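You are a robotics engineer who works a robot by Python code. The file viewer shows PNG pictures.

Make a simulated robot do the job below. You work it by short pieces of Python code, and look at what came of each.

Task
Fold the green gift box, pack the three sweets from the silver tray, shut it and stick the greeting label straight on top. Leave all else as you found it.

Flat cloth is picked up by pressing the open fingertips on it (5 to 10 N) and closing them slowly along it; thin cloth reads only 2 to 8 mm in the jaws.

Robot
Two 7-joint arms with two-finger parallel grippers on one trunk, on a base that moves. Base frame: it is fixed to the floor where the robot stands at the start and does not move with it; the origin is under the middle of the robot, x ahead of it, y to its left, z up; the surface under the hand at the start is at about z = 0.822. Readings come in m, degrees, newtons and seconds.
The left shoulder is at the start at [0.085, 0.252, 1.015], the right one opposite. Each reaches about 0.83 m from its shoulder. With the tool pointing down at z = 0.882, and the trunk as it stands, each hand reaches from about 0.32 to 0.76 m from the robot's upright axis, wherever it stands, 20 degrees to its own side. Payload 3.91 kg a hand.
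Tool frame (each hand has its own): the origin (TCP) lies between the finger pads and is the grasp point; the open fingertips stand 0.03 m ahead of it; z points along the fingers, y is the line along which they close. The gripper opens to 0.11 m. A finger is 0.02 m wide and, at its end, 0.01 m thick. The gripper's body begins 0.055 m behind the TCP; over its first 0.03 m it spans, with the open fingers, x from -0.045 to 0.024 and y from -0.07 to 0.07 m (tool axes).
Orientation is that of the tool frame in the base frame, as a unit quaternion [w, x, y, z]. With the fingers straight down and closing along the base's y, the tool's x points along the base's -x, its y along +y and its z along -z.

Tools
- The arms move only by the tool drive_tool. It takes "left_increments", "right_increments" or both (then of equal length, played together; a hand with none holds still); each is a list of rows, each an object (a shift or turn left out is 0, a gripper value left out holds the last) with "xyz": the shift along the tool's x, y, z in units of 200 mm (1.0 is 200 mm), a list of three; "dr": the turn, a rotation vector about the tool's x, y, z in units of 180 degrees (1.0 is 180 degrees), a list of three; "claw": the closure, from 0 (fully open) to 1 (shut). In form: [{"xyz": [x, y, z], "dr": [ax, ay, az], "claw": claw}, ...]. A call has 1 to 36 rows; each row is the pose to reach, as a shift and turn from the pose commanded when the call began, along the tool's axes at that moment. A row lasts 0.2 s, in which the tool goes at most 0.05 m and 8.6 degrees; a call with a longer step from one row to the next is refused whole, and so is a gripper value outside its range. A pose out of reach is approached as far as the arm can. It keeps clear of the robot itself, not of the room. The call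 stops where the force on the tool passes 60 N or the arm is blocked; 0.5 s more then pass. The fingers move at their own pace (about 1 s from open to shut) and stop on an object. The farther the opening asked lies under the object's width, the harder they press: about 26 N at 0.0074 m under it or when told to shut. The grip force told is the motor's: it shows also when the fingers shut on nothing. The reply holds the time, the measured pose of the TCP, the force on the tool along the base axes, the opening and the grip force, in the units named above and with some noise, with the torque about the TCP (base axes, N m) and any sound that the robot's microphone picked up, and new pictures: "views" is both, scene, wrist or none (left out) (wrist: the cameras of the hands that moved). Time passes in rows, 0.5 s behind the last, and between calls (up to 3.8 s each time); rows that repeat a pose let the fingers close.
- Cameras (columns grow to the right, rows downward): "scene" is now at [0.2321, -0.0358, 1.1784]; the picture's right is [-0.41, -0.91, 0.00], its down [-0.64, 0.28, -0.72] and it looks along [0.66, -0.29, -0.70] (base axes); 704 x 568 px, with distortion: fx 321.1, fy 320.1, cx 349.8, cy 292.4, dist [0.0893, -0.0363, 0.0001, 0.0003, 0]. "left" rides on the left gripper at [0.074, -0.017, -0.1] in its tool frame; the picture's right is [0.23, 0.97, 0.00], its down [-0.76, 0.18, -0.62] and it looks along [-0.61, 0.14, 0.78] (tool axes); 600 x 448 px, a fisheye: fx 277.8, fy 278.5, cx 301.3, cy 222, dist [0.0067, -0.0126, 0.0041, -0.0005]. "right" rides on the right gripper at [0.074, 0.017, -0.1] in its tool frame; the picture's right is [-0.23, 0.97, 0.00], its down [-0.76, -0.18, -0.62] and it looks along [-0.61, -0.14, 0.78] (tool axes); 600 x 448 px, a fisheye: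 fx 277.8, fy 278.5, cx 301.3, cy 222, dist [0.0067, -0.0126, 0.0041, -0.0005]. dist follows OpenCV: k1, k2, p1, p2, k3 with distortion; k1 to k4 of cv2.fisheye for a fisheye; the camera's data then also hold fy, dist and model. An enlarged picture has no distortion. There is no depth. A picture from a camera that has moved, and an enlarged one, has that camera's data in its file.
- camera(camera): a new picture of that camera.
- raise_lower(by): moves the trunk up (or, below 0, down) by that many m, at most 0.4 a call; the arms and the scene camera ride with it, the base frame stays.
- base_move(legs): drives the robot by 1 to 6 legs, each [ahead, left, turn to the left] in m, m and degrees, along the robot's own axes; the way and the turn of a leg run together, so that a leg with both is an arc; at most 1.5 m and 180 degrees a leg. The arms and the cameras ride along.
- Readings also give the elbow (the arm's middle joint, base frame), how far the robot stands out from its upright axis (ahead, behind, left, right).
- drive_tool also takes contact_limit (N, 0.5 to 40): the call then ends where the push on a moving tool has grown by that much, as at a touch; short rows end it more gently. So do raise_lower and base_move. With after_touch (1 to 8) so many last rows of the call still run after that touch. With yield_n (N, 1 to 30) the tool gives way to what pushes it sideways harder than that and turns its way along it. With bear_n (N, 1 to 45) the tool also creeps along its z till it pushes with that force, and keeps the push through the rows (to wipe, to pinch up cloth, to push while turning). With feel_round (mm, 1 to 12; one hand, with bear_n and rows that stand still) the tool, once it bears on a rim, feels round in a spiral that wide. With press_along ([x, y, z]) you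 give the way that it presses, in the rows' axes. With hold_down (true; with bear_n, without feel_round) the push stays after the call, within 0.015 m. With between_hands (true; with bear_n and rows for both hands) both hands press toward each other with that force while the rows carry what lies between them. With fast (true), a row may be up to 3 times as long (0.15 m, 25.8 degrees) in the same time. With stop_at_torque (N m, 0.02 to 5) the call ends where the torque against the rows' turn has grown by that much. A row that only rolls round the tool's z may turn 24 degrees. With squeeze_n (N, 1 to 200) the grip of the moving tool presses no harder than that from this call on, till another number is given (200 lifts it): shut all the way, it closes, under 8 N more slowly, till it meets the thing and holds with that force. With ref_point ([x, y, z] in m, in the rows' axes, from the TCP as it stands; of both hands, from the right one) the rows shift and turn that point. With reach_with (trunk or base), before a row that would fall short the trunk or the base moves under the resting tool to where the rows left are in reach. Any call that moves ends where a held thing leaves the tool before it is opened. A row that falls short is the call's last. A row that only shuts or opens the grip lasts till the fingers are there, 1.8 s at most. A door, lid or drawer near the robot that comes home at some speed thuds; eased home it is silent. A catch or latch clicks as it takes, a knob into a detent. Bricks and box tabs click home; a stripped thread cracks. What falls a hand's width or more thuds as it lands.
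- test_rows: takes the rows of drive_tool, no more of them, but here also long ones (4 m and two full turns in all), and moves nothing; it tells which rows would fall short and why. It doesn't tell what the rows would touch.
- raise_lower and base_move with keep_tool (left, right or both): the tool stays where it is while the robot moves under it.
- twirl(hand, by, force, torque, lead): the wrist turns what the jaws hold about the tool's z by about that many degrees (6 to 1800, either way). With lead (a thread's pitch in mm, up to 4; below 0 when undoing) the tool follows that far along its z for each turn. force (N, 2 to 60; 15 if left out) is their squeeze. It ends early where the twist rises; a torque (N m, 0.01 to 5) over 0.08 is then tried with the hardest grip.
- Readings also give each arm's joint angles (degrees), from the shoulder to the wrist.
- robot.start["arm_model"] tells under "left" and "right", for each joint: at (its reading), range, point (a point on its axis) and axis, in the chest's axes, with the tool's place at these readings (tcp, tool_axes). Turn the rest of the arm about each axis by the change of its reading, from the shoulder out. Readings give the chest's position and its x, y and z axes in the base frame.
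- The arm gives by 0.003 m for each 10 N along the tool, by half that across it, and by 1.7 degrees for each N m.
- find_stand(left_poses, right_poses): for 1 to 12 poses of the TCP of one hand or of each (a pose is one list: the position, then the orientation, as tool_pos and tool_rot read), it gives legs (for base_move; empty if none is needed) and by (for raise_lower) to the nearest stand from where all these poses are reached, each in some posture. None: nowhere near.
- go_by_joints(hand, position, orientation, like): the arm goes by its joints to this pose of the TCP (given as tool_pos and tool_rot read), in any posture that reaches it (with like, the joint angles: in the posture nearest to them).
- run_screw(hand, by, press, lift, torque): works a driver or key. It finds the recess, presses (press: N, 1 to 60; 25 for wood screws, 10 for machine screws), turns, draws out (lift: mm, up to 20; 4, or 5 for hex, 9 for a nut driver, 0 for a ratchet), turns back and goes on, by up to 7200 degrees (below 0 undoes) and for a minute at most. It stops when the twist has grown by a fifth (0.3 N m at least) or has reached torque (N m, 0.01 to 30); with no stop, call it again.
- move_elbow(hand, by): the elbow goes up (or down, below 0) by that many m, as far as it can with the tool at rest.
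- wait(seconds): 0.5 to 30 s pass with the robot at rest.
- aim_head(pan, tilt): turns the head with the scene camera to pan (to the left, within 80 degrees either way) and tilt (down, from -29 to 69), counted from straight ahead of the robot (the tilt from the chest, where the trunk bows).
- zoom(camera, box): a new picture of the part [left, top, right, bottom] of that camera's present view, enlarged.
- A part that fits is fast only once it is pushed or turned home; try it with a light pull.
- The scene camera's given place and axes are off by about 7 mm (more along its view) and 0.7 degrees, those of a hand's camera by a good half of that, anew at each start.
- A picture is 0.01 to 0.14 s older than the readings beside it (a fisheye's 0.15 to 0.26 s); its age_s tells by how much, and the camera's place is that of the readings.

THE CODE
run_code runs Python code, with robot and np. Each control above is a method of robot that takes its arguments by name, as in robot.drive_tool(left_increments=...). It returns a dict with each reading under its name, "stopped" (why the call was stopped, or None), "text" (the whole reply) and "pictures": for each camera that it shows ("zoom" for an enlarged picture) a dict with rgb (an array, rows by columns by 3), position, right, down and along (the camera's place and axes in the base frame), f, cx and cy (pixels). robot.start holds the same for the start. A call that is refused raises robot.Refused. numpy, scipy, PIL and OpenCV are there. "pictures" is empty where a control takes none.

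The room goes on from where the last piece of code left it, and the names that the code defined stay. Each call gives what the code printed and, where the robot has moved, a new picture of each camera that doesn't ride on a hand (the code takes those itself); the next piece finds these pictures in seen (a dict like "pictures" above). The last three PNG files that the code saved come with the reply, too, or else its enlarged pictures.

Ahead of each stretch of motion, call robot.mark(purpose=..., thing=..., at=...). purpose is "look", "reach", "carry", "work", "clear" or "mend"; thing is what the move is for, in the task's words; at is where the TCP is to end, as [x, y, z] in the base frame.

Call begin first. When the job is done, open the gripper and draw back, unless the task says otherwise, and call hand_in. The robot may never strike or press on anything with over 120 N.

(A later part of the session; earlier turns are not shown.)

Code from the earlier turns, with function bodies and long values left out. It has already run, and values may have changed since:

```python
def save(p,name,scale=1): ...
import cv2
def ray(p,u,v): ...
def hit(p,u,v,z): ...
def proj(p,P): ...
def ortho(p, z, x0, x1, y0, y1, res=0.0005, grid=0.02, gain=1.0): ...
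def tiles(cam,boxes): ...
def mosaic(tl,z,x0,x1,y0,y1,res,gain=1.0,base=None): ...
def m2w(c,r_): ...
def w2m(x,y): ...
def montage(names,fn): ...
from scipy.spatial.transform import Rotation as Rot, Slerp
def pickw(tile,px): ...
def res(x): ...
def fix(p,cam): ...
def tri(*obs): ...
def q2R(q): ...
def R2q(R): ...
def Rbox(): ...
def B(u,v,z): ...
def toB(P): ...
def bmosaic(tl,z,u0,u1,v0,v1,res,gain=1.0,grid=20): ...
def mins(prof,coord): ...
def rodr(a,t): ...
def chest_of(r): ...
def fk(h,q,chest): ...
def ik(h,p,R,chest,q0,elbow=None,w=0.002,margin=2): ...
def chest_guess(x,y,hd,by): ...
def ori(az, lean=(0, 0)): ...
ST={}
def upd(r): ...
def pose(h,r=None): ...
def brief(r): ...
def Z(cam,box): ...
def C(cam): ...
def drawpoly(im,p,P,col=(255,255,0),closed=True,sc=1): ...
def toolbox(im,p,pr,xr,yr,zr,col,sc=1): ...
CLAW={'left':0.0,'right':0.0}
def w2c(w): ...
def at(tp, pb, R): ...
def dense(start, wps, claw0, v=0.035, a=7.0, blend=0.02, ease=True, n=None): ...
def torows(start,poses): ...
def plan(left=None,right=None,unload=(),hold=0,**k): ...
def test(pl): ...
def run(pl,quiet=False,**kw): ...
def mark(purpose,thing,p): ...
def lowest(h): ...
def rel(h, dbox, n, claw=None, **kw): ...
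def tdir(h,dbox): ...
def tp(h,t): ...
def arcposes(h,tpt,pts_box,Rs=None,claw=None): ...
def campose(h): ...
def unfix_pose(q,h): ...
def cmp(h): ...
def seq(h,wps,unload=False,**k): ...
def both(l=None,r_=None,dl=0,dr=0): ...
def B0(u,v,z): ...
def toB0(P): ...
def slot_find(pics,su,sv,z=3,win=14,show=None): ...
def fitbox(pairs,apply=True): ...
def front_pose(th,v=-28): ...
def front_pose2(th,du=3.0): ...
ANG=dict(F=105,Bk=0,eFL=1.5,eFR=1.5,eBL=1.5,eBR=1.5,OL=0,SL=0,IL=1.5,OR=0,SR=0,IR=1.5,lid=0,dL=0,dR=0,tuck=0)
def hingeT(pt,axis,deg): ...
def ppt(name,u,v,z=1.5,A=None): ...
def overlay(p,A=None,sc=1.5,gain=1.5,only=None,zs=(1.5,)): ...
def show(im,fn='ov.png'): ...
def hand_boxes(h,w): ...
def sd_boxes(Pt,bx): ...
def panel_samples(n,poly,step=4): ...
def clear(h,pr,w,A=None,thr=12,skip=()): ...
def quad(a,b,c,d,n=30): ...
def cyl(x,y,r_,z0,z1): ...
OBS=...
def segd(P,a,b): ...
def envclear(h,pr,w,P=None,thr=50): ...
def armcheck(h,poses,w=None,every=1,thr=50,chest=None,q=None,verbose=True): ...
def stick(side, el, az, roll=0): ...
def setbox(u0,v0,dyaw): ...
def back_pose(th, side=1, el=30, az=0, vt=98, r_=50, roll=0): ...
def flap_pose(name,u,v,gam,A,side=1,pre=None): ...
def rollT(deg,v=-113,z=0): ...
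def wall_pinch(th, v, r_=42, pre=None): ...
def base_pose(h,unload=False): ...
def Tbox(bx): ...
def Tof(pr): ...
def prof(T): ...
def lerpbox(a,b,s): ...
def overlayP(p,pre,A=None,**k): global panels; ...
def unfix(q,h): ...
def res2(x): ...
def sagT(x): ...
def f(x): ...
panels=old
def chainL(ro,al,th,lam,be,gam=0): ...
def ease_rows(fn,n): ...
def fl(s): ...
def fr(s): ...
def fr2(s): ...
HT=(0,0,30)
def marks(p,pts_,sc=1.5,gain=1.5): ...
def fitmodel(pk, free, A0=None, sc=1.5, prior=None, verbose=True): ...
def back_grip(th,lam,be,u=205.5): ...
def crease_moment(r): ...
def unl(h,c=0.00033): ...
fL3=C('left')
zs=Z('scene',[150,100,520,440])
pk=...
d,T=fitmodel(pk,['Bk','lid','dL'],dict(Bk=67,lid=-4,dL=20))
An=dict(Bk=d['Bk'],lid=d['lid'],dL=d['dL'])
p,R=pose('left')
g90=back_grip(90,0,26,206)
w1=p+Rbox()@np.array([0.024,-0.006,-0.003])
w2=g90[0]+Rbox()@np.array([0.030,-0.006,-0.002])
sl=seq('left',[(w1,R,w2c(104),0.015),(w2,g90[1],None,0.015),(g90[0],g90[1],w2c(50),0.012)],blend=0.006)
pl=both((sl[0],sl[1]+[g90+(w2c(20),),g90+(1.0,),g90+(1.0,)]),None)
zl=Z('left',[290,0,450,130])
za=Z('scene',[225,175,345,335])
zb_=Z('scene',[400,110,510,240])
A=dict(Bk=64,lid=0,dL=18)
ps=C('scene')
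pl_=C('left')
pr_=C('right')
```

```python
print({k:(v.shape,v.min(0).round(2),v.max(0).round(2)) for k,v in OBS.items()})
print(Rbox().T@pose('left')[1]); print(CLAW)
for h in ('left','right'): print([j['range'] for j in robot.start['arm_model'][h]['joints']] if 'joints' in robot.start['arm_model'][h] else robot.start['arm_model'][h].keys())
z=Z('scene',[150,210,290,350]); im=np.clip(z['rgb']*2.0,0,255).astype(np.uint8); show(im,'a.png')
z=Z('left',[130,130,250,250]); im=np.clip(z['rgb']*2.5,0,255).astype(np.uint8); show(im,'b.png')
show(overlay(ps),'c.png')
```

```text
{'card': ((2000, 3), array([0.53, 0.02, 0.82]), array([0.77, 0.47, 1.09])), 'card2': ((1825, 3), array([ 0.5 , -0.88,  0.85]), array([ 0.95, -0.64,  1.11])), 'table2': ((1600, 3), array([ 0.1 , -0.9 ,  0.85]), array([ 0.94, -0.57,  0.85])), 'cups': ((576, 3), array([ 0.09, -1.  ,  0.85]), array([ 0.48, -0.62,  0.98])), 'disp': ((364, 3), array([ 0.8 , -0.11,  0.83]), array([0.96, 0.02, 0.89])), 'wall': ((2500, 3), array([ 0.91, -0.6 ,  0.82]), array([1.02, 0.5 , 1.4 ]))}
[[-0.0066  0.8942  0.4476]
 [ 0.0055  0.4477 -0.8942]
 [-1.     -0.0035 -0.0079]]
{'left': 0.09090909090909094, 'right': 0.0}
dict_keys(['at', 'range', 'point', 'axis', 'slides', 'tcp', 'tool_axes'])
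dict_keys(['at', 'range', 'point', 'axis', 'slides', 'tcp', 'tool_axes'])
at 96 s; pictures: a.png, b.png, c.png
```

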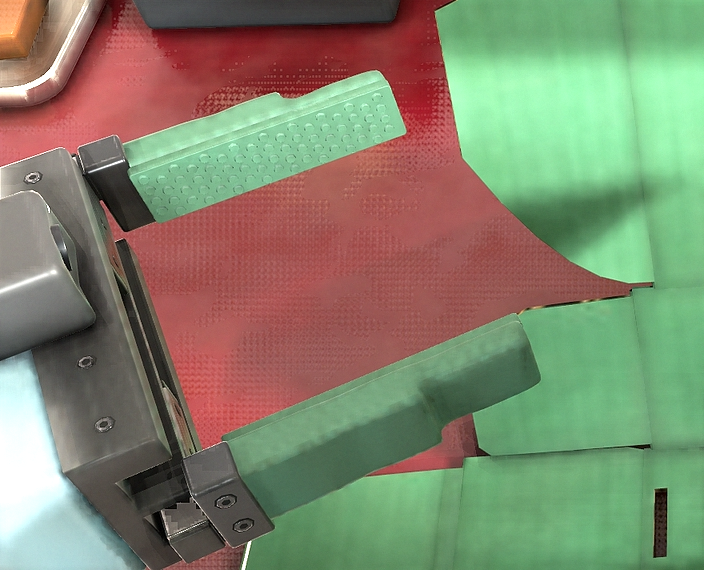

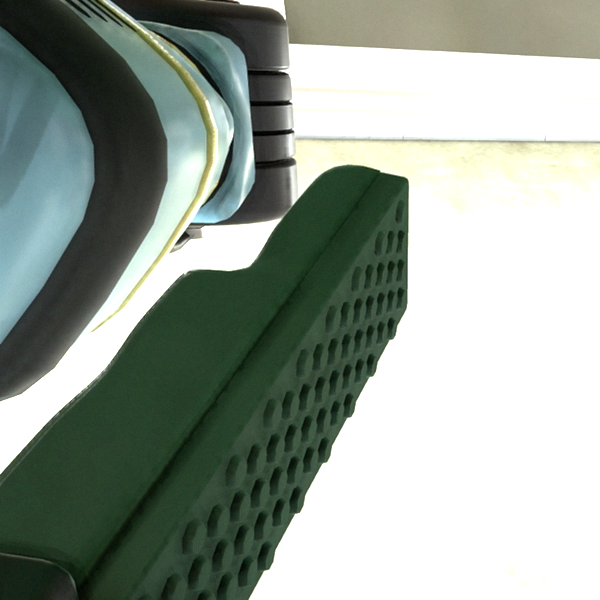

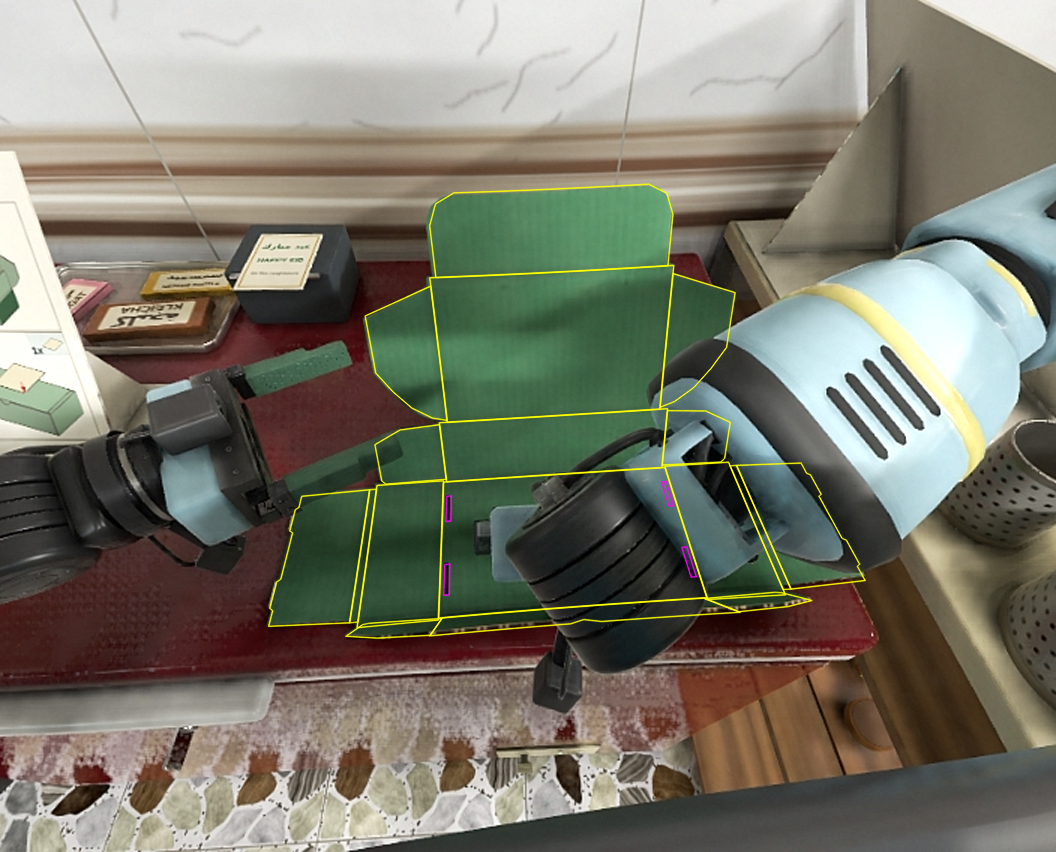

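```python
def gapto(h,pr,w,names,A):
    p,R=pr[:2]; pb=toB(p); Rb_=Rbox().T@R; bx=hand_boxes(h,w); Pn=panels(A); best=(1e9,None,None,None)
    for n in names:
        T,poly=Pn[n]; S=panel_samples(n,poly); Pt=((S@T.T)[:,:3]-pb)@Rb_; d=sd_boxes(Pt,bx)
        for k,v in d.items():
            i=v.argmin()
            if v[i]-1.5<best[0]: best=(v[i]-1.5,n,k,S[i,:2].round(0))
    return best
def pushsim(h,poses,joint,names,A=None,a0=None,amax=130,sub=3,verbose=True,skipx=(),thr=8):
    A={**ANG,**(A or {})}; a=A[joint] if a0 is None else a0; prev=None; out=[]
    for i,pr in enumerate(poses):
        w=110*(1-pr[2]); c=None
        subs=[pr] if prev is None else [(prev[0]+(pr[0]-prev[0])*s,pr[1]) for s in np.arange(1,sub+1)/sub]
        for q in subs:
            while a<amax:
                g=gapto(h,q,w,names,{**A,joint:a})
                if g[0]>=0: break
                c=g; a+=1.0
        prev=pr; out.append(a)
        if verbose: print(i,'tip',toB(pr[0]+pr[1]@np.array([0,0,.03])).round(0),'w',round(w),joint,a,c[1:] if c else '',clear(h,pr,w,{**A,joint:a},thr,skip=tuple(names)+tuple(skipx)))
    return out
def earpt(name,a,r,off,phi,A=None):
    su=-1 if name[1]=='F' else 1; sv=1 if name[2]=='L' else -1
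    return ppt(name,su*(67+a),sv*(110+r),1.5-off,{**(A or {}),name:phi})
def handgap(h,pr,w,h2,pr2,w2):
    bx2=hand_boxes(h2,w2); P=[]
    for b in bx2.values():
        g=np.array(np.meshgrid(*[np.linspace(*x,5) for x in b])).reshape(3,-1).T; P.append(g)
    P=np.vstack(P); W=pr2[0]*1000+P@pr2[1].T; d=sd_boxes((W-pr[0]*1000)@pr[1],hand_boxes(h,w))
    k=min(d,key=lambda k:d[k].min()); g1=d[k].min()
    wj=np.linalg.norm((pr[0]-pr[1][:,2]*0.19)-(pr2[0]-pr2[1][:,2]*0.19))*1000-110
    return k,round(g1),round(wj)
for ln in [(-20,45),(-10,50),(0,45),(-10,40),(-20,55)]:
    R=ori(90,ln); print(ln,(Rbox().T@R)[:,2].round(2))
    for nm in ('eBL','eFL'):
        for phi in (-10,50,110):
            pb=earpt(nm,36,42,12,phi); pr=at(HT,pb,R)+(1.0,)
            q,e,er,P=ik('left',pr[0],pr[1],chest_of(ST['r']),np.array(ST['r']['left_joint angles']))
            print('  ',nm,phi,pb.round(0),q.round(0),'%.3f'%e,envclear('left',pr,0,P,40),clear('left',pr,0,{nm:phi},10),handgap('left',pr,0,'right',pose('right'),110))
```

```text
(-20, 45) [ 0.31 -0.69 -0.65]
   eBL -10 [100. 149.  25.] [106.  50. -88. 115.  82. -36. -30.] 0.000 {} {'eBL:f-': -6.1} ('f-', 105, 219)
   eBL 50 [ 62. 146.  45.] [110.  53. -91. 124.  76. -36. -20.] 0.000 {} {'eBL:f-': -1.5} ('f-', 82, 200)
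   eBL 110 [ 45. 107.  53.] [114.  48. -95. 127.  66. -37.  -5.] 0.000 {} {'eBL:f+': 4.5} ('f-', 46, 157)
   eFL -10 [-101.  149.   24.] [ 109.   63. -104.  142.   63.  -29.  -12.] 0.035 {} {'eFL:f+': -3.0} ('f+', 89, 191)
   eFL 50 [-62. 146.  45.] [111.  61. -98. 142.  63. -35.  -7.] 0.018 {} {'eFL:f+': -0.4} ('f+', 66, 182)
   eFL 110 [-45. 107.  54.] [111.  52. -95. 142.  53. -42.   8.] 0.008 {} {'eFL:f-': 1.0} ('f+', 24, 142)
(-10, 50) [ 0.15 -0.76 -0.63]
   eBL -10 [100. 149.  25.] [ 95.  47. -73. 107.  99. -47. -46.] 0.000 {'card:wjoint': 18} {'eBL:f-': -6.2} ('f-', 106, 249)
   eBL 50 [ 62. 146.  45.] [ 98.  52. -76. 116.  96. -44. -38.] 0.000 {} {'eBL:f-': -1.1} ('f-', 83, 228)
   eBL 110 [ 45. 107.  53.] [104.  48. -83. 120.  89. -41. -27.] 0.000 {} {'eBL:f+': 3.9} ('f-', 48, 185)
   eFL -10 [-101.  149.   24.] [104.  65. -98. 142.  78. -30. -22.] 0.014 {} {'eFL:f+': -5.6} ('f+', 89, 202)
   eFL 50 [-62. 146.  45.] [104.  63. -91. 141.  77. -35. -16.] 0.000 {} {'eFL:f+': -1.2} ('f+', 66, 197)
   eFL 110 [-45. 107.  54.] [110.  54. -94. 138.  72. -36.  -5.] 0.000 {} {'eFL:f-': 2.0} ('f+', 25, 159)
(0, 45) [-0.   -0.71 -0.71]
   eBL -10 [100. 149.  25.] [ 97.  42. -72.  99. 104. -61. -46.] 0.000 {'card:wjoint': 15} {'eBL:f-': -6.3} ('f-', 107, 256)
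   eBL 50 [ 62. 146.  45.] [ 99.  47. -74. 109. 103. -58. -39.] 0.000 {} {'eBL:f-': -1.9} ('f-', 84, 232)
   eBL 110 [ 45. 107.  53.] [103.  43. -77. 113.  99. -55. -30.] 0.000 {} {'eBL:f+': 2.0} ('f-', 49, 190)
   eFL -10 [-101.  149.   24.] [103.  62. -90. 142.  84. -43. -17.] 0.000 {} {'eFL:f+': -6.5} ('f+', 88, 188)
   eFL 50 [-62. 146.  45.] [103.  58. -84. 136.  92. -48. -22.] 0.000 {} {'eFL:f+': -1.8} ('f+', 65, 189)
   eFL 110 [-45. 107.  54.] [107.  50. -86. 132.  90. -47. -15.] 0.000 {} {'eFL:f-': 2.1} ('f+', 24, 154)
(-10, 40) [ 0.16 -0.64 -0.75]
   eBL -10 [100. 149.  25.] [104.  45. -81. 108.  92. -51. -36.] 0.000 {} {'eBL:f-': -6.4} ('f-', 105, 224)
   eBL 50 [ 62. 146.  45.] [108.  49. -84. 118.  90. -50. -28.] 0.000 {} {'eBL:f-': -1.6} ('f-', 82, 203)
   eBL 110 [ 45. 107.  53.] [112.  44. -88. 120.  85. -49. -17.] 0.000 {} {'eBL:f+': 2.3} ('f-', 47, 161)
   eFL -10 [-101.  149.   24.] [ 113.   58. -100.  142.   75.  -42.  -10.] 0.020 {} {'eFL:f+': -5.7} ('f+', 88, 174)
   eFL 50 [-62. 146.  45.] [112.  58. -92. 142.  74. -47.  -6.] 0.002 {} {'eFL:f+': -1.1} ('f+', 65, 171)
   eFL 110 [-45. 107.  54.] [115.  49. -94. 139.  71. -47.   2.] 0.000 {} {'eFL:f-': 1.5} ('f+', 24, 134)
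(-20, 55) [ 0.29 -0.8  -0.52]
   eBL -10 [100. 149.  25.] [ 92.  52. -76. 112.  93. -33. -47.] 0.000 {'card:wjoint': 25} {'eBL:f-': -6.4, 'table:cam': -0.5} ('f-', 105, 246)
   eBL 50 [ 62. 146.  45.] [ 99.  56. -84. 122.  87. -29. -35.] 0.000 {} {'eBL:f-': -1.3} ('f-', 83, 226)
   eBL 110 [ 45. 107.  53.] [112.  51. -98. 125.  70. -23. -12.] 0.000 {} {'eBL:f+': 6.1} ('f-', 47, 182)
   eFL -10 [-101.  149.   24.] [ 103.   68. -106.  142.   60.  -15.  -17.] 0.023 {} {'eFL:f+': -2.9, 'table:cam': -1.1} ('f+', 90, 217)
   eFL 50 [-62. 146.  45.] [105.  66. -99. 142.  61. -22. -11.] 0.010 {} {'eFL:f+': 0.0} ('f+', 68, 207)
   eFL 110 [-45. 107.  54.] [103.  57. -94. 142.  48. -30.   6.] 0.002 {} {'eFL:f-': 1.9} ('f+', 26, 167)
at 96 s; pictures: none, as the robot has not moved
```

```python
Rb=ori(90,(-10,43))
p0,R0=pose('left')
def slerpR(Ra,Rb_,s): return Slerp([0,1],Rot.from_matrix([Ra,Rb_]))([s]).as_matrix()[0]
w=[at(HT,(82,178,100),slerpR(R0,Rb,0.6))+(1.0,), at(HT,(114,168,55),Rb)+(1.0,), at(HT,earpt('eBL',37,42,12,-24),Rb)+(1.0,0.025)]
for phi in range(0,121,15): w.append(at(HT,earpt('eBL',37,42,11,min(phi,116)),Rb)+(1.0,0.012))
pl=plan(left=w,blend=0.012)
o=pushsim('left',pl[1]['left'],'eBL',['eBL'])
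armcheck('left',pl[1]['left'],every=3,thr=40); test(pl)
```

```text
0 tip [ 62. 151. 135.] w 88 eBL 1.5  {}
1 tip [ 67. 158. 125.] w 65 eBL 1.5  {}
2 tip [ 73. 165. 116.] w 42 eBL 1.5  {}
3 tip [ 78. 172. 107.] w 19 eBL 1.5  {}
4 tip [ 85. 177.  96.] w 0 eBL 1.5  {}
5 tip [ 95. 173.  81.] w 0 eBL 1.5  {}
6 tip [107. 170.  65.] w 0 eBL 1.5  {}
7 tip [113. 163.  48.] w 0 eBL 1.5  {}
8 tip [110. 149.  29.] w 0 eBL 3.5 ('eBL', 'F-', array([123., 156.])) {}
9 tip [102. 147.  25.] w 0 eBL 12.5 ('eBL', 'F-', array([120., 161.])) {}
10 tip [ 92. 152.  30.] w 0 eBL 21.5 ('eBL', 'F-', array([118., 166.])) {}
11 tip [ 82. 153.  35.] w 0 eBL 30.5 ('eBL', 'F-', array([115., 170.])) {}
12 tip [ 71. 151.  41.] w 0 eBL 40.5 ('eBL', 'f-', array([106., 154.])) {}
13 tip [ 62. 145.  46.] w 0 eBL 54.5 ('eBL', 'f-', array([106., 158.])) {}
14 tip [ 54. 137.  50.] w 0 eBL 67.5 ('eBL', 'f-', array([106., 158.])) {}
15 tip [ 49. 127.  52.] w 0 eBL 81.5 ('eBL', 'f-', array([106., 158.])) {}
16 tip [ 46. 115.  54.] w 0 eBL 94.5 ('eBL', 'f-', array([106., 162.])) {}
17 tip [ 45. 106.  54.] w 0 eBL 107.5 ('eBL', 'f+', array([114., 150.])) {}
18 tip [ 46. 101.  54.] w 0 eBL 113.5 ('eBL', 'f+', array([114., 154.])) {}
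0 [101.  63. -89. 126.  43.   5.  28.] err 0.000 0.0 el [0.31 0.29 1.02] {}
3 [ 147.   53. -137.  120.   29.   14.   50.] err 0.000 0.0 el [0.35 0.26 1.16] {}
6 [ 154.   35. -145.  109.    2.   20.   79.] err 0.000 0.0 el [0.39 0.18 1.22] {'card:cam': 18}
9 [ 149.   30. -144.  107.   -4.   15.   84.] err 0.000 0.0 el [0.41 0.15 1.2 ] {'card:wjoint': 39}
12 [ 153.   33. -145.  115.  -10.   12.   90.] err 0.000 0.0 el [0.4  0.17 1.22] {}
15 [ 156.   30. -145.  120.  -11.    8.   95.] err 0.000 0.0 el [0.4  0.16 1.24] {}
18 [ 156.   26. -143.  120.   -9.    5.   97.] err 0.000 0.0 el [0.41 0.13 1.24] {}
19 rows: every row is in reach
at 96 s; pictures: scene
```

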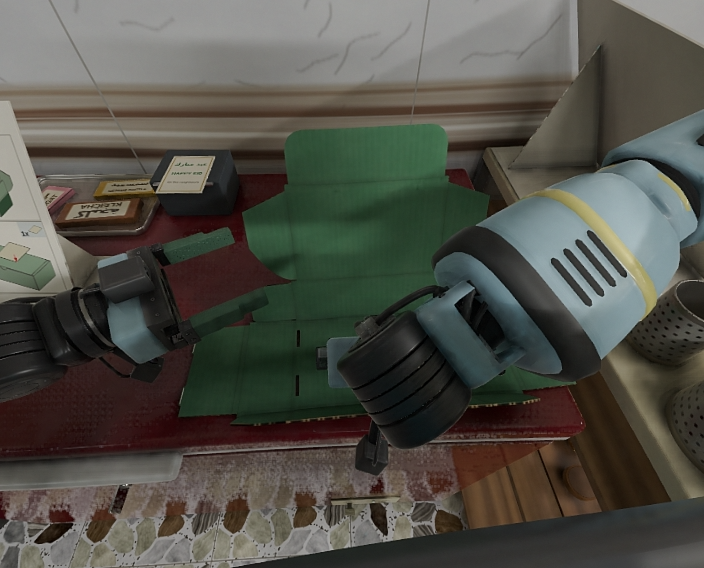

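```python
Rb=ori(90,(-16,42))
w=[at(HT,(80,168,100),slerpR(R0,Rb,0.6))+(1.0,), at(HT,(114,157,66),Rb)+(1.0,), at(HT,(121,148,40),Rb)+(1.0,0.03), at(HT,earpt('eBL',37,42,12,-20),Rb)+(1.0,0.025)]
for phi in range(0,121,15): w.append(at(HT,earpt('eBL',37,42,11,min(phi,117)),Rb)+(1.0,0.012))
pl=plan(left=w,blend=0.012)
o=pushsim('left',pl[1]['left'],'eBL',['eBL'])
armcheck('left',pl[1]['left'][4:12],every=1,thr=45)
```

```text
0 tip [ 62. 150. 135.] w 88 eBL 1.5  {}
1 tip [ 67. 154. 125.] w 65 eBL 1.5  {}
2 tip [ 71. 159. 116.] w 42 eBL 1.5  {}
3 tip [ 76. 164. 107.] w 18 eBL 1.5  {}
4 tip [ 83. 167.  97.] w 0 eBL 1.5  {}
5 tip [ 94. 163.  85.] w 0 eBL 1.5  {}
6 tip [106. 159.  74.] w 0 eBL 1.5  {}
7 tip [116. 154.  56.] w 0 eBL 1.5  {}
8 tip [114. 147.  32.] w 0 eBL 1.5  {}
9 tip [102. 148.  25.] w 0 eBL 16.5 ('eBL', 'F-', array([119., 163.])) {}
10 tip [ 92. 152.  30.] w 0 eBL 24.5 ('eBL', 'F-', array([116., 168.])) {}
11 tip [ 81. 153.  36.] w 0 eBL 33.5 ('eBL', 'F-', array([114., 170.])) {}
12 tip [ 71. 150.  41.] w 0 eBL 42.5 ('eBL', 'F-', array([114., 172.])) {}
13 tip [ 61. 145.  46.] w 0 eBL 55.5 ('eBL', 'f-', array([102., 154.])) {}
14 tip [ 54. 136.  50.] w 0 eBL 69.5 ('eBL', 'f-', array([102., 158.])) {}
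15 tip [ 48. 126.  53.] w 0 eBL 83.5 ('eBL', 'f-', array([102., 162.])) {}
16 tip [ 46. 115.  54.] w 0 eBL 95.5 ('eBL', 'f-', array([106., 162.])) {}
17 tip [ 46. 105.  54.] w 0 eBL 108.5 ('eBL', 'f+', array([114., 154.])) {}
18 tip [ 46. 101.  54.] w 0 eBL 113.5 ('eBL', 'f+', array([114., 154.])) {}
0 [ 96.  58. -71. 120.  97. -35. -34.] err 0.000 0.0 el [0.33 0.27 1.01] {'card:cam': 44}
1 [ 99.  54. -73. 117.  94. -41. -34.] err 0.000 0.0 el [0.35 0.26 1.01] {'card:cam': 37}
2 [103.  50. -75. 113.  91. -47. -34.] err 0.000 0.0 el [0.37 0.24 1.02] {'card:cam': 34}
3 [104.  47. -77. 110.  89. -50. -34.] err 0.000 0.0 el [0.38 0.23 1.02] {'card:cam': 38}
4 [102.  46. -79. 109.  86. -48. -34.] err 0.000 0.0 el [0.38 0.22 1.01] {}
5 [101.  47. -79. 112.  84. -47. -32.] err 0.000 0.0 el [0.38 0.23 1.  ] {'card:cam': 44}
6 [101.  49. -79. 115.  84. -47. -31.] err 0.000 0.0 el [0.37 0.24 1.01] {'card:cam': 42}
7 [101.  50. -79. 117.  83. -47. -29.] err 0.000 0.0 el [0.37 0.24 1.01] {}
at 96 s; pictures: none, as the robot has not moved
```

```python
st,D=pl
mark('work','green gift box: back-left ear',D['left'][-1][0])
r=run(pl,views='both')
print(r['text'][-400:])
def pics(r,A=None,cams=('scene','left','right'),ov=True):
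    out={}
    for i,c in enumerate(cams):
        p=C(c); out[c]=p
        show(overlay(p,A) if ov else np.clip(cv2.resize(p['rgb'],None,fx=1.5,fy=1.5,interpolation=cv2.INTER_CUBIC)*1.5,0,255).astype(np.uint8),c+'.png')
    return out
PP=pics(r,{'eBL':113})
```

```text
t 100.7 stopped: None
left box [ 38.9 119.9  75.9] F [ 0.8  1.2 -0.6] M [ 0.04 -0.01  0.02] w 0.0 20.0 q [ 158.   24. -144.  124.   -6.   -4.   94.] el [0.41 0.13 1.25]
right box [-11.2   5.3  33.2] F [-2.  -0.4 25.6] M [-0.02 -0.16  0.43] w 0.1094 0.1 q [ 129.   20. -112.  135.   54.  -88.  123.] el [ 0.46 -0.58  1.12]
["left joints allow a turn about the tool's z of: [300.0, -170.0]"]
23.4]
right_elbow: [0.4581, -0.5842, 1.1184]
left joints allow a turn about the tool's z of: [300.0, -170.0]
trunk travel left (down, up): [-0.348, 0.167]
robot x, y, heading: [0.0652, -0.2462, -0.5]
stands out: [0.5, 0.308, 0.448, 0.415]
chest position: [0.1215, -0.2454, 1.0946]
chest axes: [[0.859, -0.0042, -0.5119], [0.0048, 1.0, -0.0003], [0.5119, -0.0022, 0.8591]]
head pan, tilt: [-8.1, 52.1]
at 101 s; pictures: scene, scene.png, left.png, right.png
```

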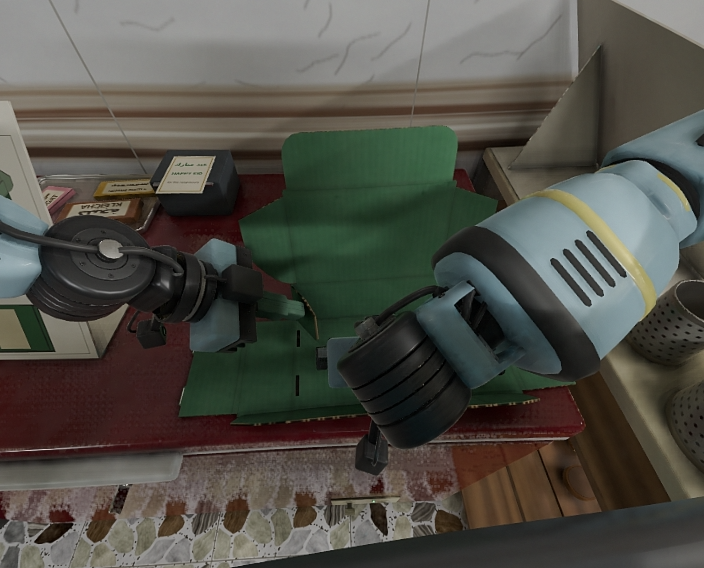

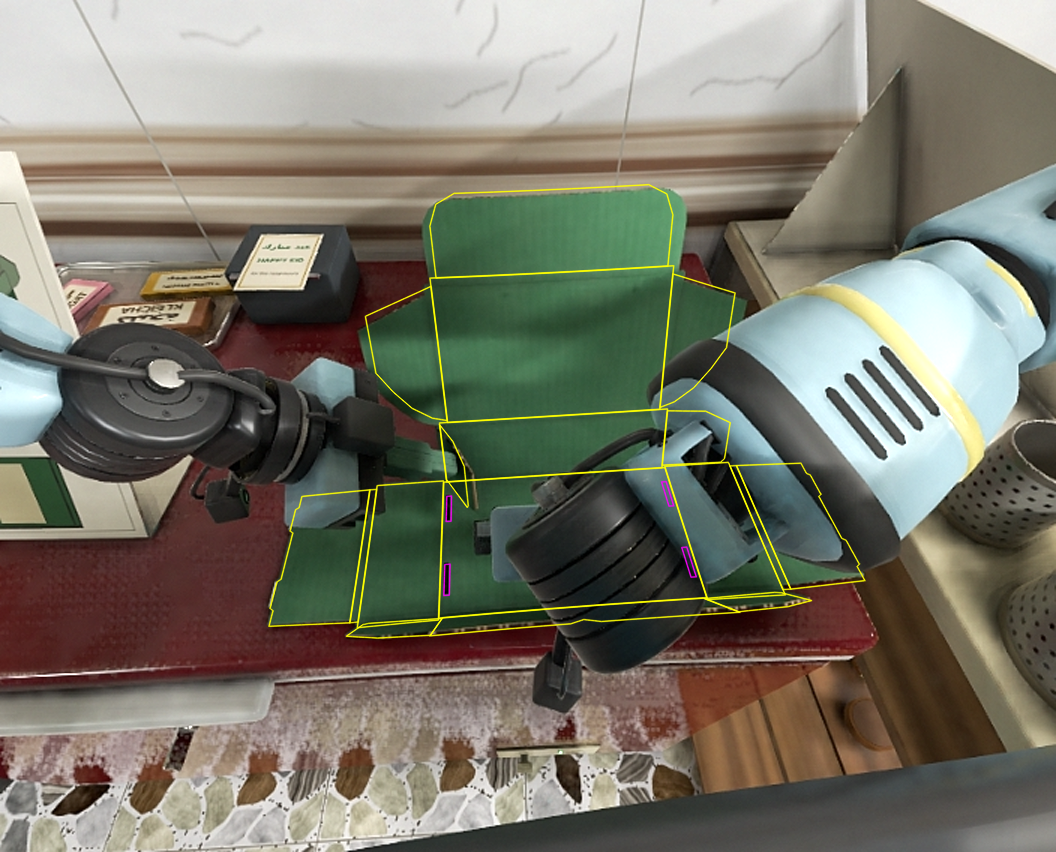

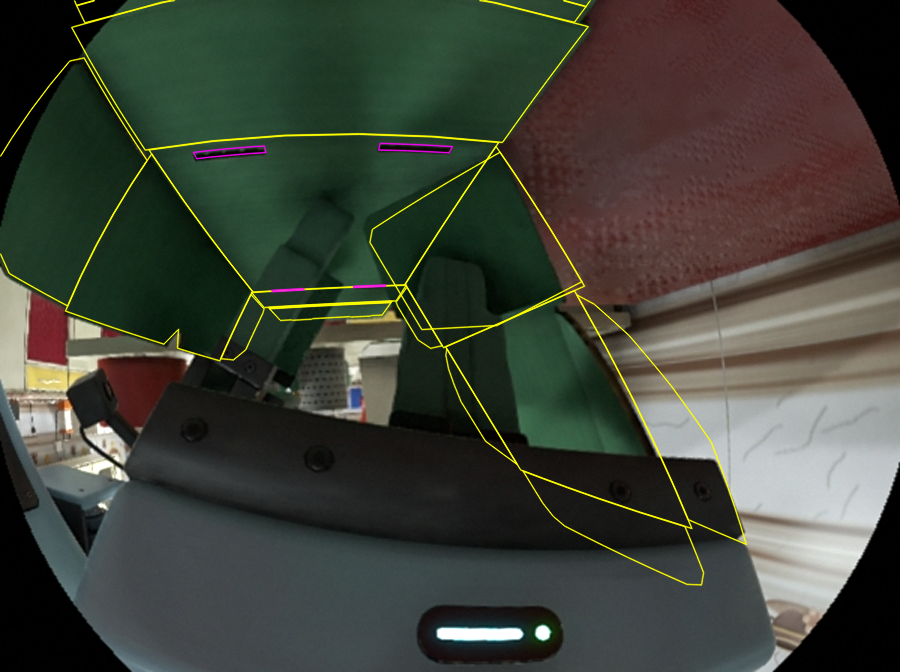

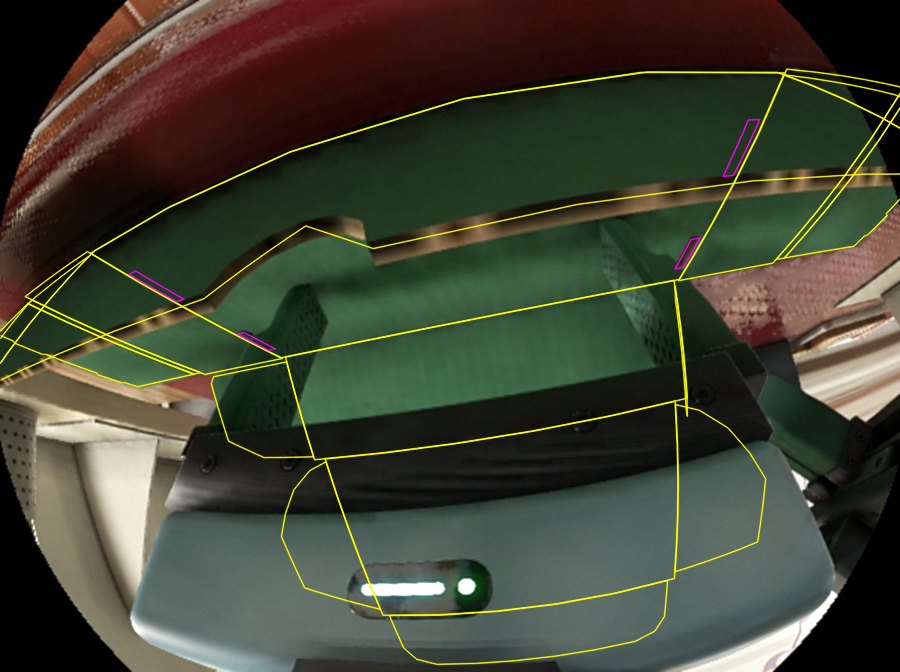

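```python
A={'Bk':67}
w=[at(HT,earpt('eBL',37,40,11,phi,A),Rb)+(1.0,0.005) for phi in (128,140,152)]
pl=plan(left=w,blend=0.008)
o=pushsim('left',pl[1]['left'],'eBL',['eBL'],A=A,a0=110,amax=170)
print([handgap('left',x,0,'right',pose('right'),110) for x in pl[1]['left'][::2]])
mark('work','green gift box: back-left ear',pl[1]['left'][-1][0])
r=run(pl,contact_limit=3.5)
PP=pics(r,{'eBL':120,'Bk':67},cams=('scene','left'))
```

```text
0 tip [46. 98. 53.] w 0 eBL 120.0 ('eBL', 'f+', array([118., 150.])) {}
1 tip [46. 95. 51.] w 0 eBL 124.0 ('eBL', 'f+', array([114., 150.])) {}
2 tip [48. 91. 50.] w 0 eBL 130.0 ('eBL', 'f+', array([114., 150.])) {}
3 tip [50. 87. 49.] w 0 eBL 136.0 ('eBL', 'f+', array([114., 150.])) {}
4 tip [52. 84. 48.] w 0 eBL 142.0 ('eBL', 'f+', array([114., 150.])) {}
5 tip [54. 81. 47.] w 0 eBL 146.0 ('eBL', 'f+', array([114., 150.])) {}
6 tip [55. 80. 47.] w 0 eBL 148.0 ('eBL', 'f+', array([114., 150.])) {}
[('f-', 44, 149), ('f-', 41, 142), ('f-', 43, 137), ('body', 43, 135)]
t 102.6 stopped: None
left box [46.2 99.9 67.7] F [0.  1.5 0.2] M [-0.03 -0.01  0.02] w 0.0 20.5 q [ 155.   21. -143.  121.   -5.   -5.   94.] el [0.42 0.11 1.24]
right box [-11.2   5.2  33.2] F [-1.  -1.1 26. ] M [-0.04 -0.16  0.42] w 0.1094 0.0 q [ 129.   20. -112.  135.   54.  -88.  123.] el [ 0.46 -0.58  1.12]
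["left joints allow a turn about the tool's z of: [310.0, -170.0]"]
at 103 s; pictures: scene, scene.png, left.png
```

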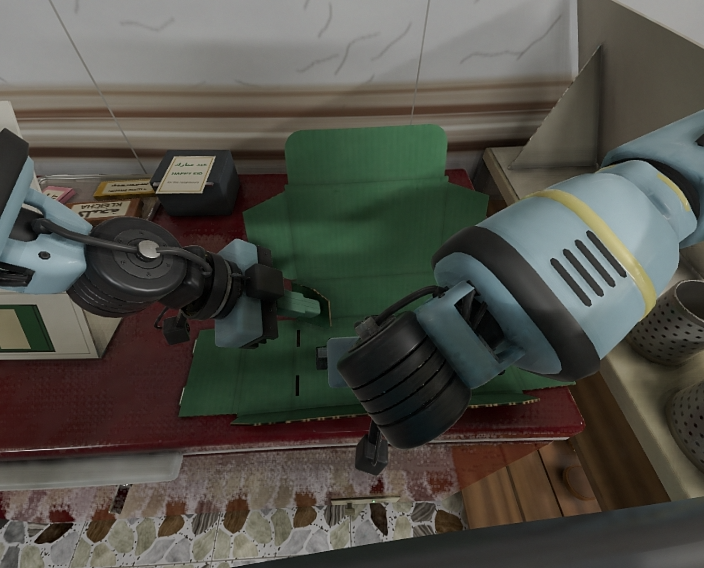

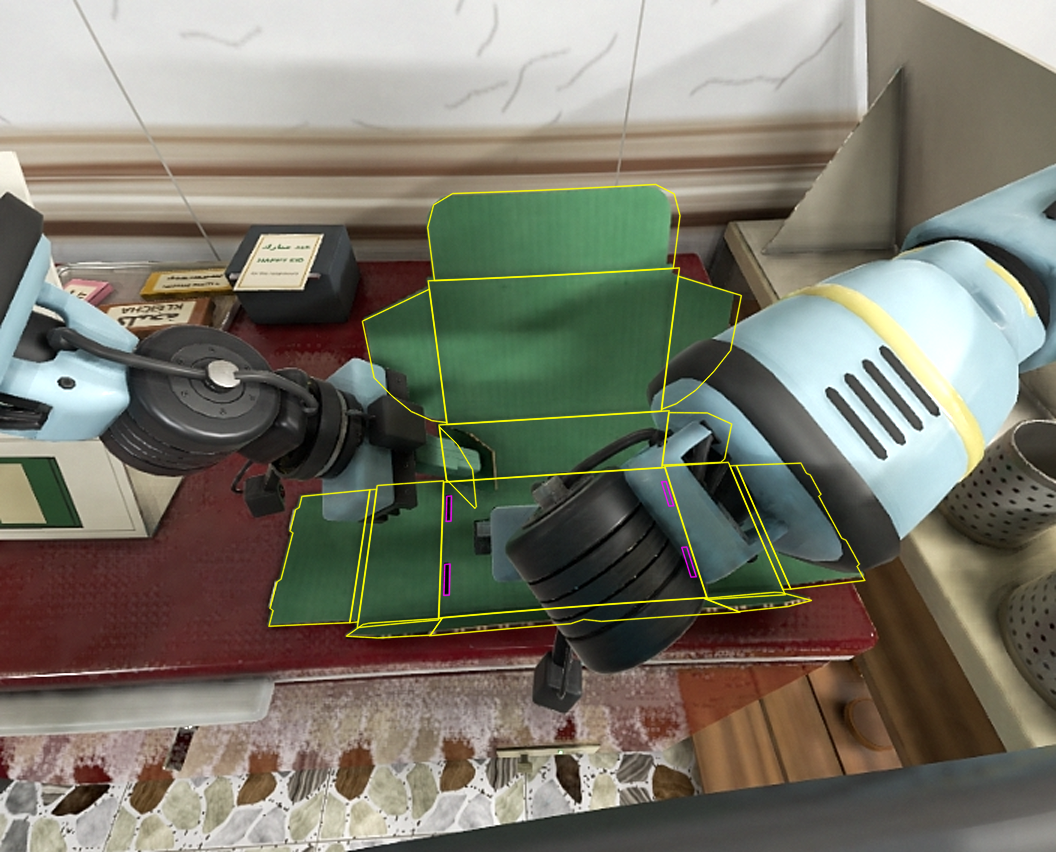

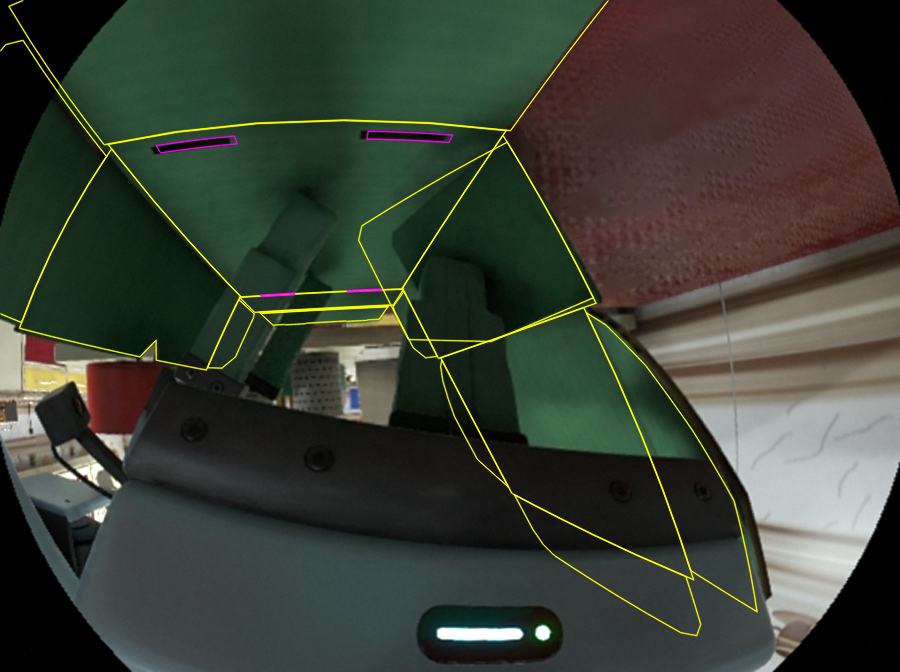

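```python
def zov(cam,box,A=None,only=None,gain=2.0,fn='z.png',sc=1.3,zs=(1.5,)):
    z=Z(cam,box); im=overlay(z,A,sc=sc,gain=gain,only=only,zs=zs); show(im,fn); return z
A={'Bk':64.5,'eBL':147}
z1=zov('left',[230,60,430,260],A,gain=2.5,fn='a.png')
z2=zov('scene',[260,250,370,360],A,gain=2.0,fn='b.png')
show(overlay(PP['scene'],A),'c.png')
```

```text
at 103 s; pictures: a.png, b.png, c.png
```

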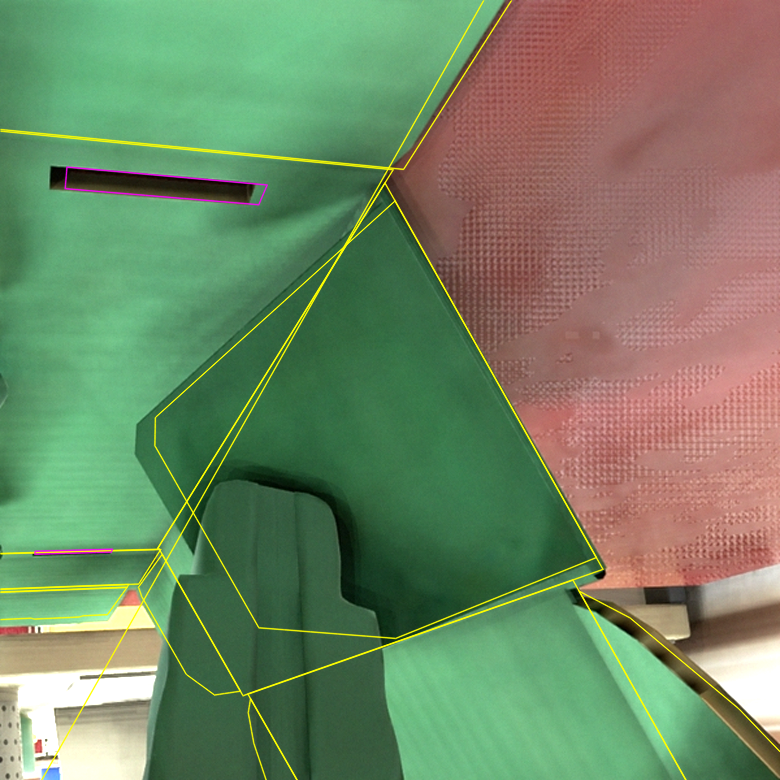

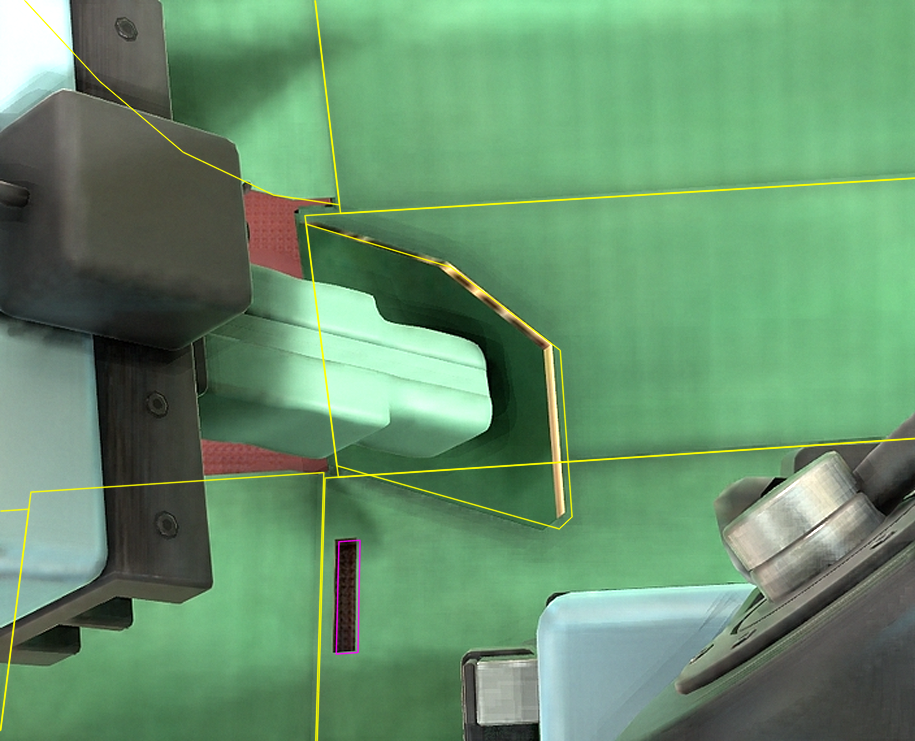

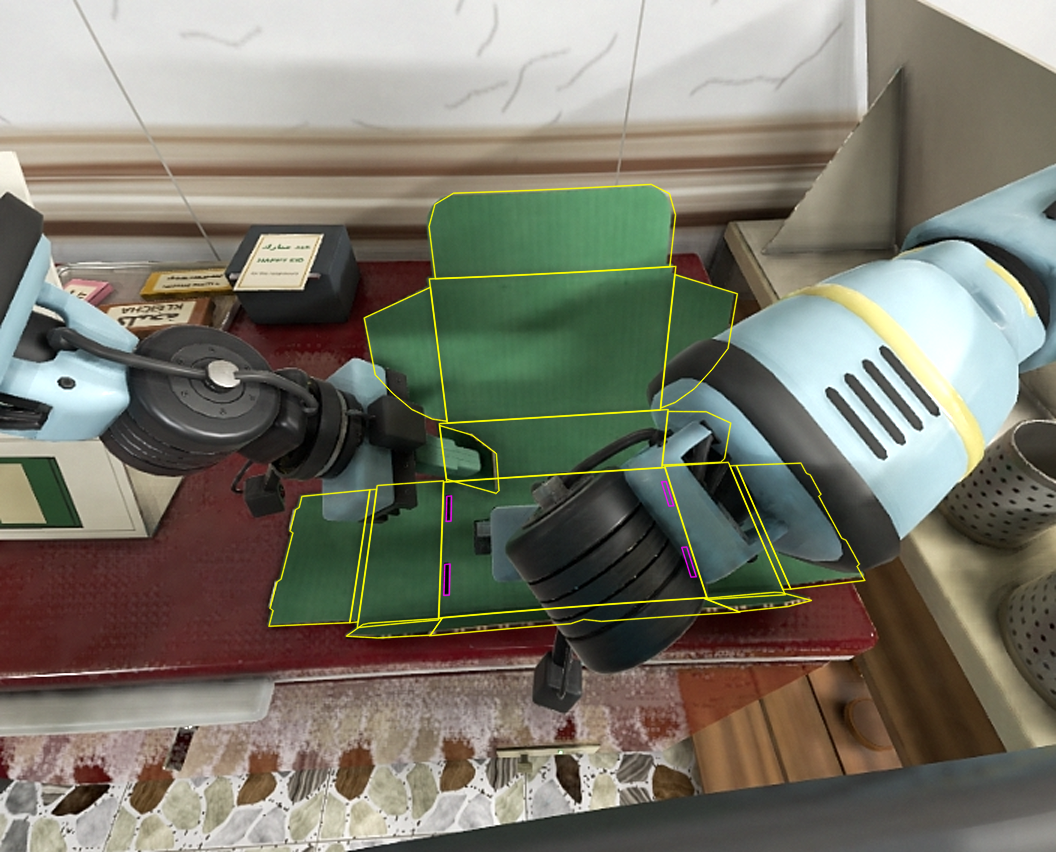

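```python
A={'Bk':64}
w=[at(HT,earpt('eBL',37,40,11,phi,A),Rb)+(1.0,0.005) for phi in (160,169)]
pl=plan(left=w,blend=0.008)
o=pushsim('left',pl[1]['left'],'eBL',['eBL'],A=A,a0=140,amax=179,thr=12)
print([handgap('left',x,0,'right',pose('right'),110) for x in pl[1]['left'][::2]])
Rf=ori(90,(3,46))
for phi in (-24,0,60,110,150,169):
    pr=at(HT,earpt('eFL',37,41,11,phi),Rf)+(1.,)
    q,e,er,P=ik('left',pr[0],pr[1],chest_of(ST['r']),np.array(ST['r']['left_joint angles']))
    print(phi,toB(pr[0]+pr[1]@[0,0,.03]).round(0),q.round(0),'%.3f'%e,clear('left',pr,0,{'eFL':phi},10),handgap('left',pr,0,'right',pose('right'),110))
```

```text
0 tip [56. 79. 46.] w 0 eBL 147.0 ('eBL', 'f+', array([114., 154.])) {}
1 tip [59. 77. 46.] w 0 eBL 152.0 ('eBL', 'f+', array([114., 154.])) {'dL:body': 11.9}
2 tip [62. 76. 45.] w 0 eBL 158.0 ('eBL', 'f+', array([110., 146.])) {'Bk:f+': 10.6, 'dL:body': 8.0}
3 tip [66. 74. 43.] w 0 eBL 166.0 ('eBL', 'f+', array([106., 142.])) {'Bk:f+': 7.0, 'dL:body': 4.5}
4 tip [67. 73. 43.] w 0 eBL 168.0 ('eBL', 'f+', array([106., 142.])) {'Bk:f+': 5.9, 'dL:body': 3.2}
[('body', 43, 135), ('body', 43, 135), ('body', 43, 135)]
-24 [-108.  143.   22.] [ 150.   44. -145.  141.  -76.    8.  153.] 0.000 {'eFL:f+': -6.5} ('f+', 88, 185)
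0 [-94. 151.  29.] [ 152.   46. -145.  139.  -56.   11.  134.] 0.000 {'eFL:f+': -5.7} ('f+', 84, 194)
60 [-58. 140.  48.] [ 156.   40. -145.  133.  -23.   13.  107.] 0.000 {'eFL:f+': -2.0} ('f+', 58, 188)
110 [-47. 106.  54.] [ 156.   31. -143.  130.   -4.   10.   94.] 0.000 {'eFL:f-': 1.9} ('f+', 24, 159)
150 [-58.  80.  48.] [ 154.   27. -141.  131.   -3.    5.   96.] 0.000 {'eFL:f-': 1.9} ('f+', 6, 130)
169 [-68.  72.  43.] [ 153.   26. -140.  132.   -3.    2.   96.] 0.000 {'F:f-': 5.1, 'eFL:f-': -0.5} ('F+', 9, 120)
at 103 s; pictures: none, as the robot has not moved
```

```python
for wq in (110,80,60,40):
    print(wq,[ (phi,round(gapto('right',pose('right'),wq,['eFL'],{'eFL':phi,'F':F})[0])) for F in (62,70) for phi in (110,125,140,160)])
mark('work','green gift box: back-left ear',pl[1]['left'][-1][0])
r=run(pl,contact_limit=3.5)
A={'Bk':60,'eBL':160}
z2=zov('scene',[260,250,370,360],A,gain=2.0,fn='b.png')
PP=pics(r,A,cams=('scene','left'))
```

```text
110 [(110, 11), (125, -3), (140, 8), (160, 15), (110, 12), (125, -2), (140, 2), (160, 11)]
80 [(110, 26), (125, 12), (140, 8), (160, 15), (110, 27), (125, 12), (140, 3), (160, 11)]
60 [(110, 32), (125, 18), (140, 8), (160, 15), (110, 35), (125, 22), (140, 10), (160, 11)]
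40 [(110, 32), (125, 18), (140, 8), (160, 15), (110, 35), (125, 22), (140, 13), (160, 11)]
t 103.9 stopped: None
left box [59.6 94.6 64.3] F [-1.2  1.2 -0.2] M [ 0.01 -0.03  0.02] w 0.0 20.3 q [ 153.   20. -142.  118.   -5.   -3.   94.] el [0.42 0.1  1.24]
right box [-11.2   5.2  33.2] F [-1.  -0.6 25.7] M [-0.05 -0.16  0.39] w 0.1094 0.1 q [ 129.   20. -112.  135.   54.  -88.  123.] el [ 0.46 -0.58  1.12]
["left joints allow a turn about the tool's z of: [330.0, -170.0]"]
at 104 s; pictures: scene, b.png, scene.png, left.png
```

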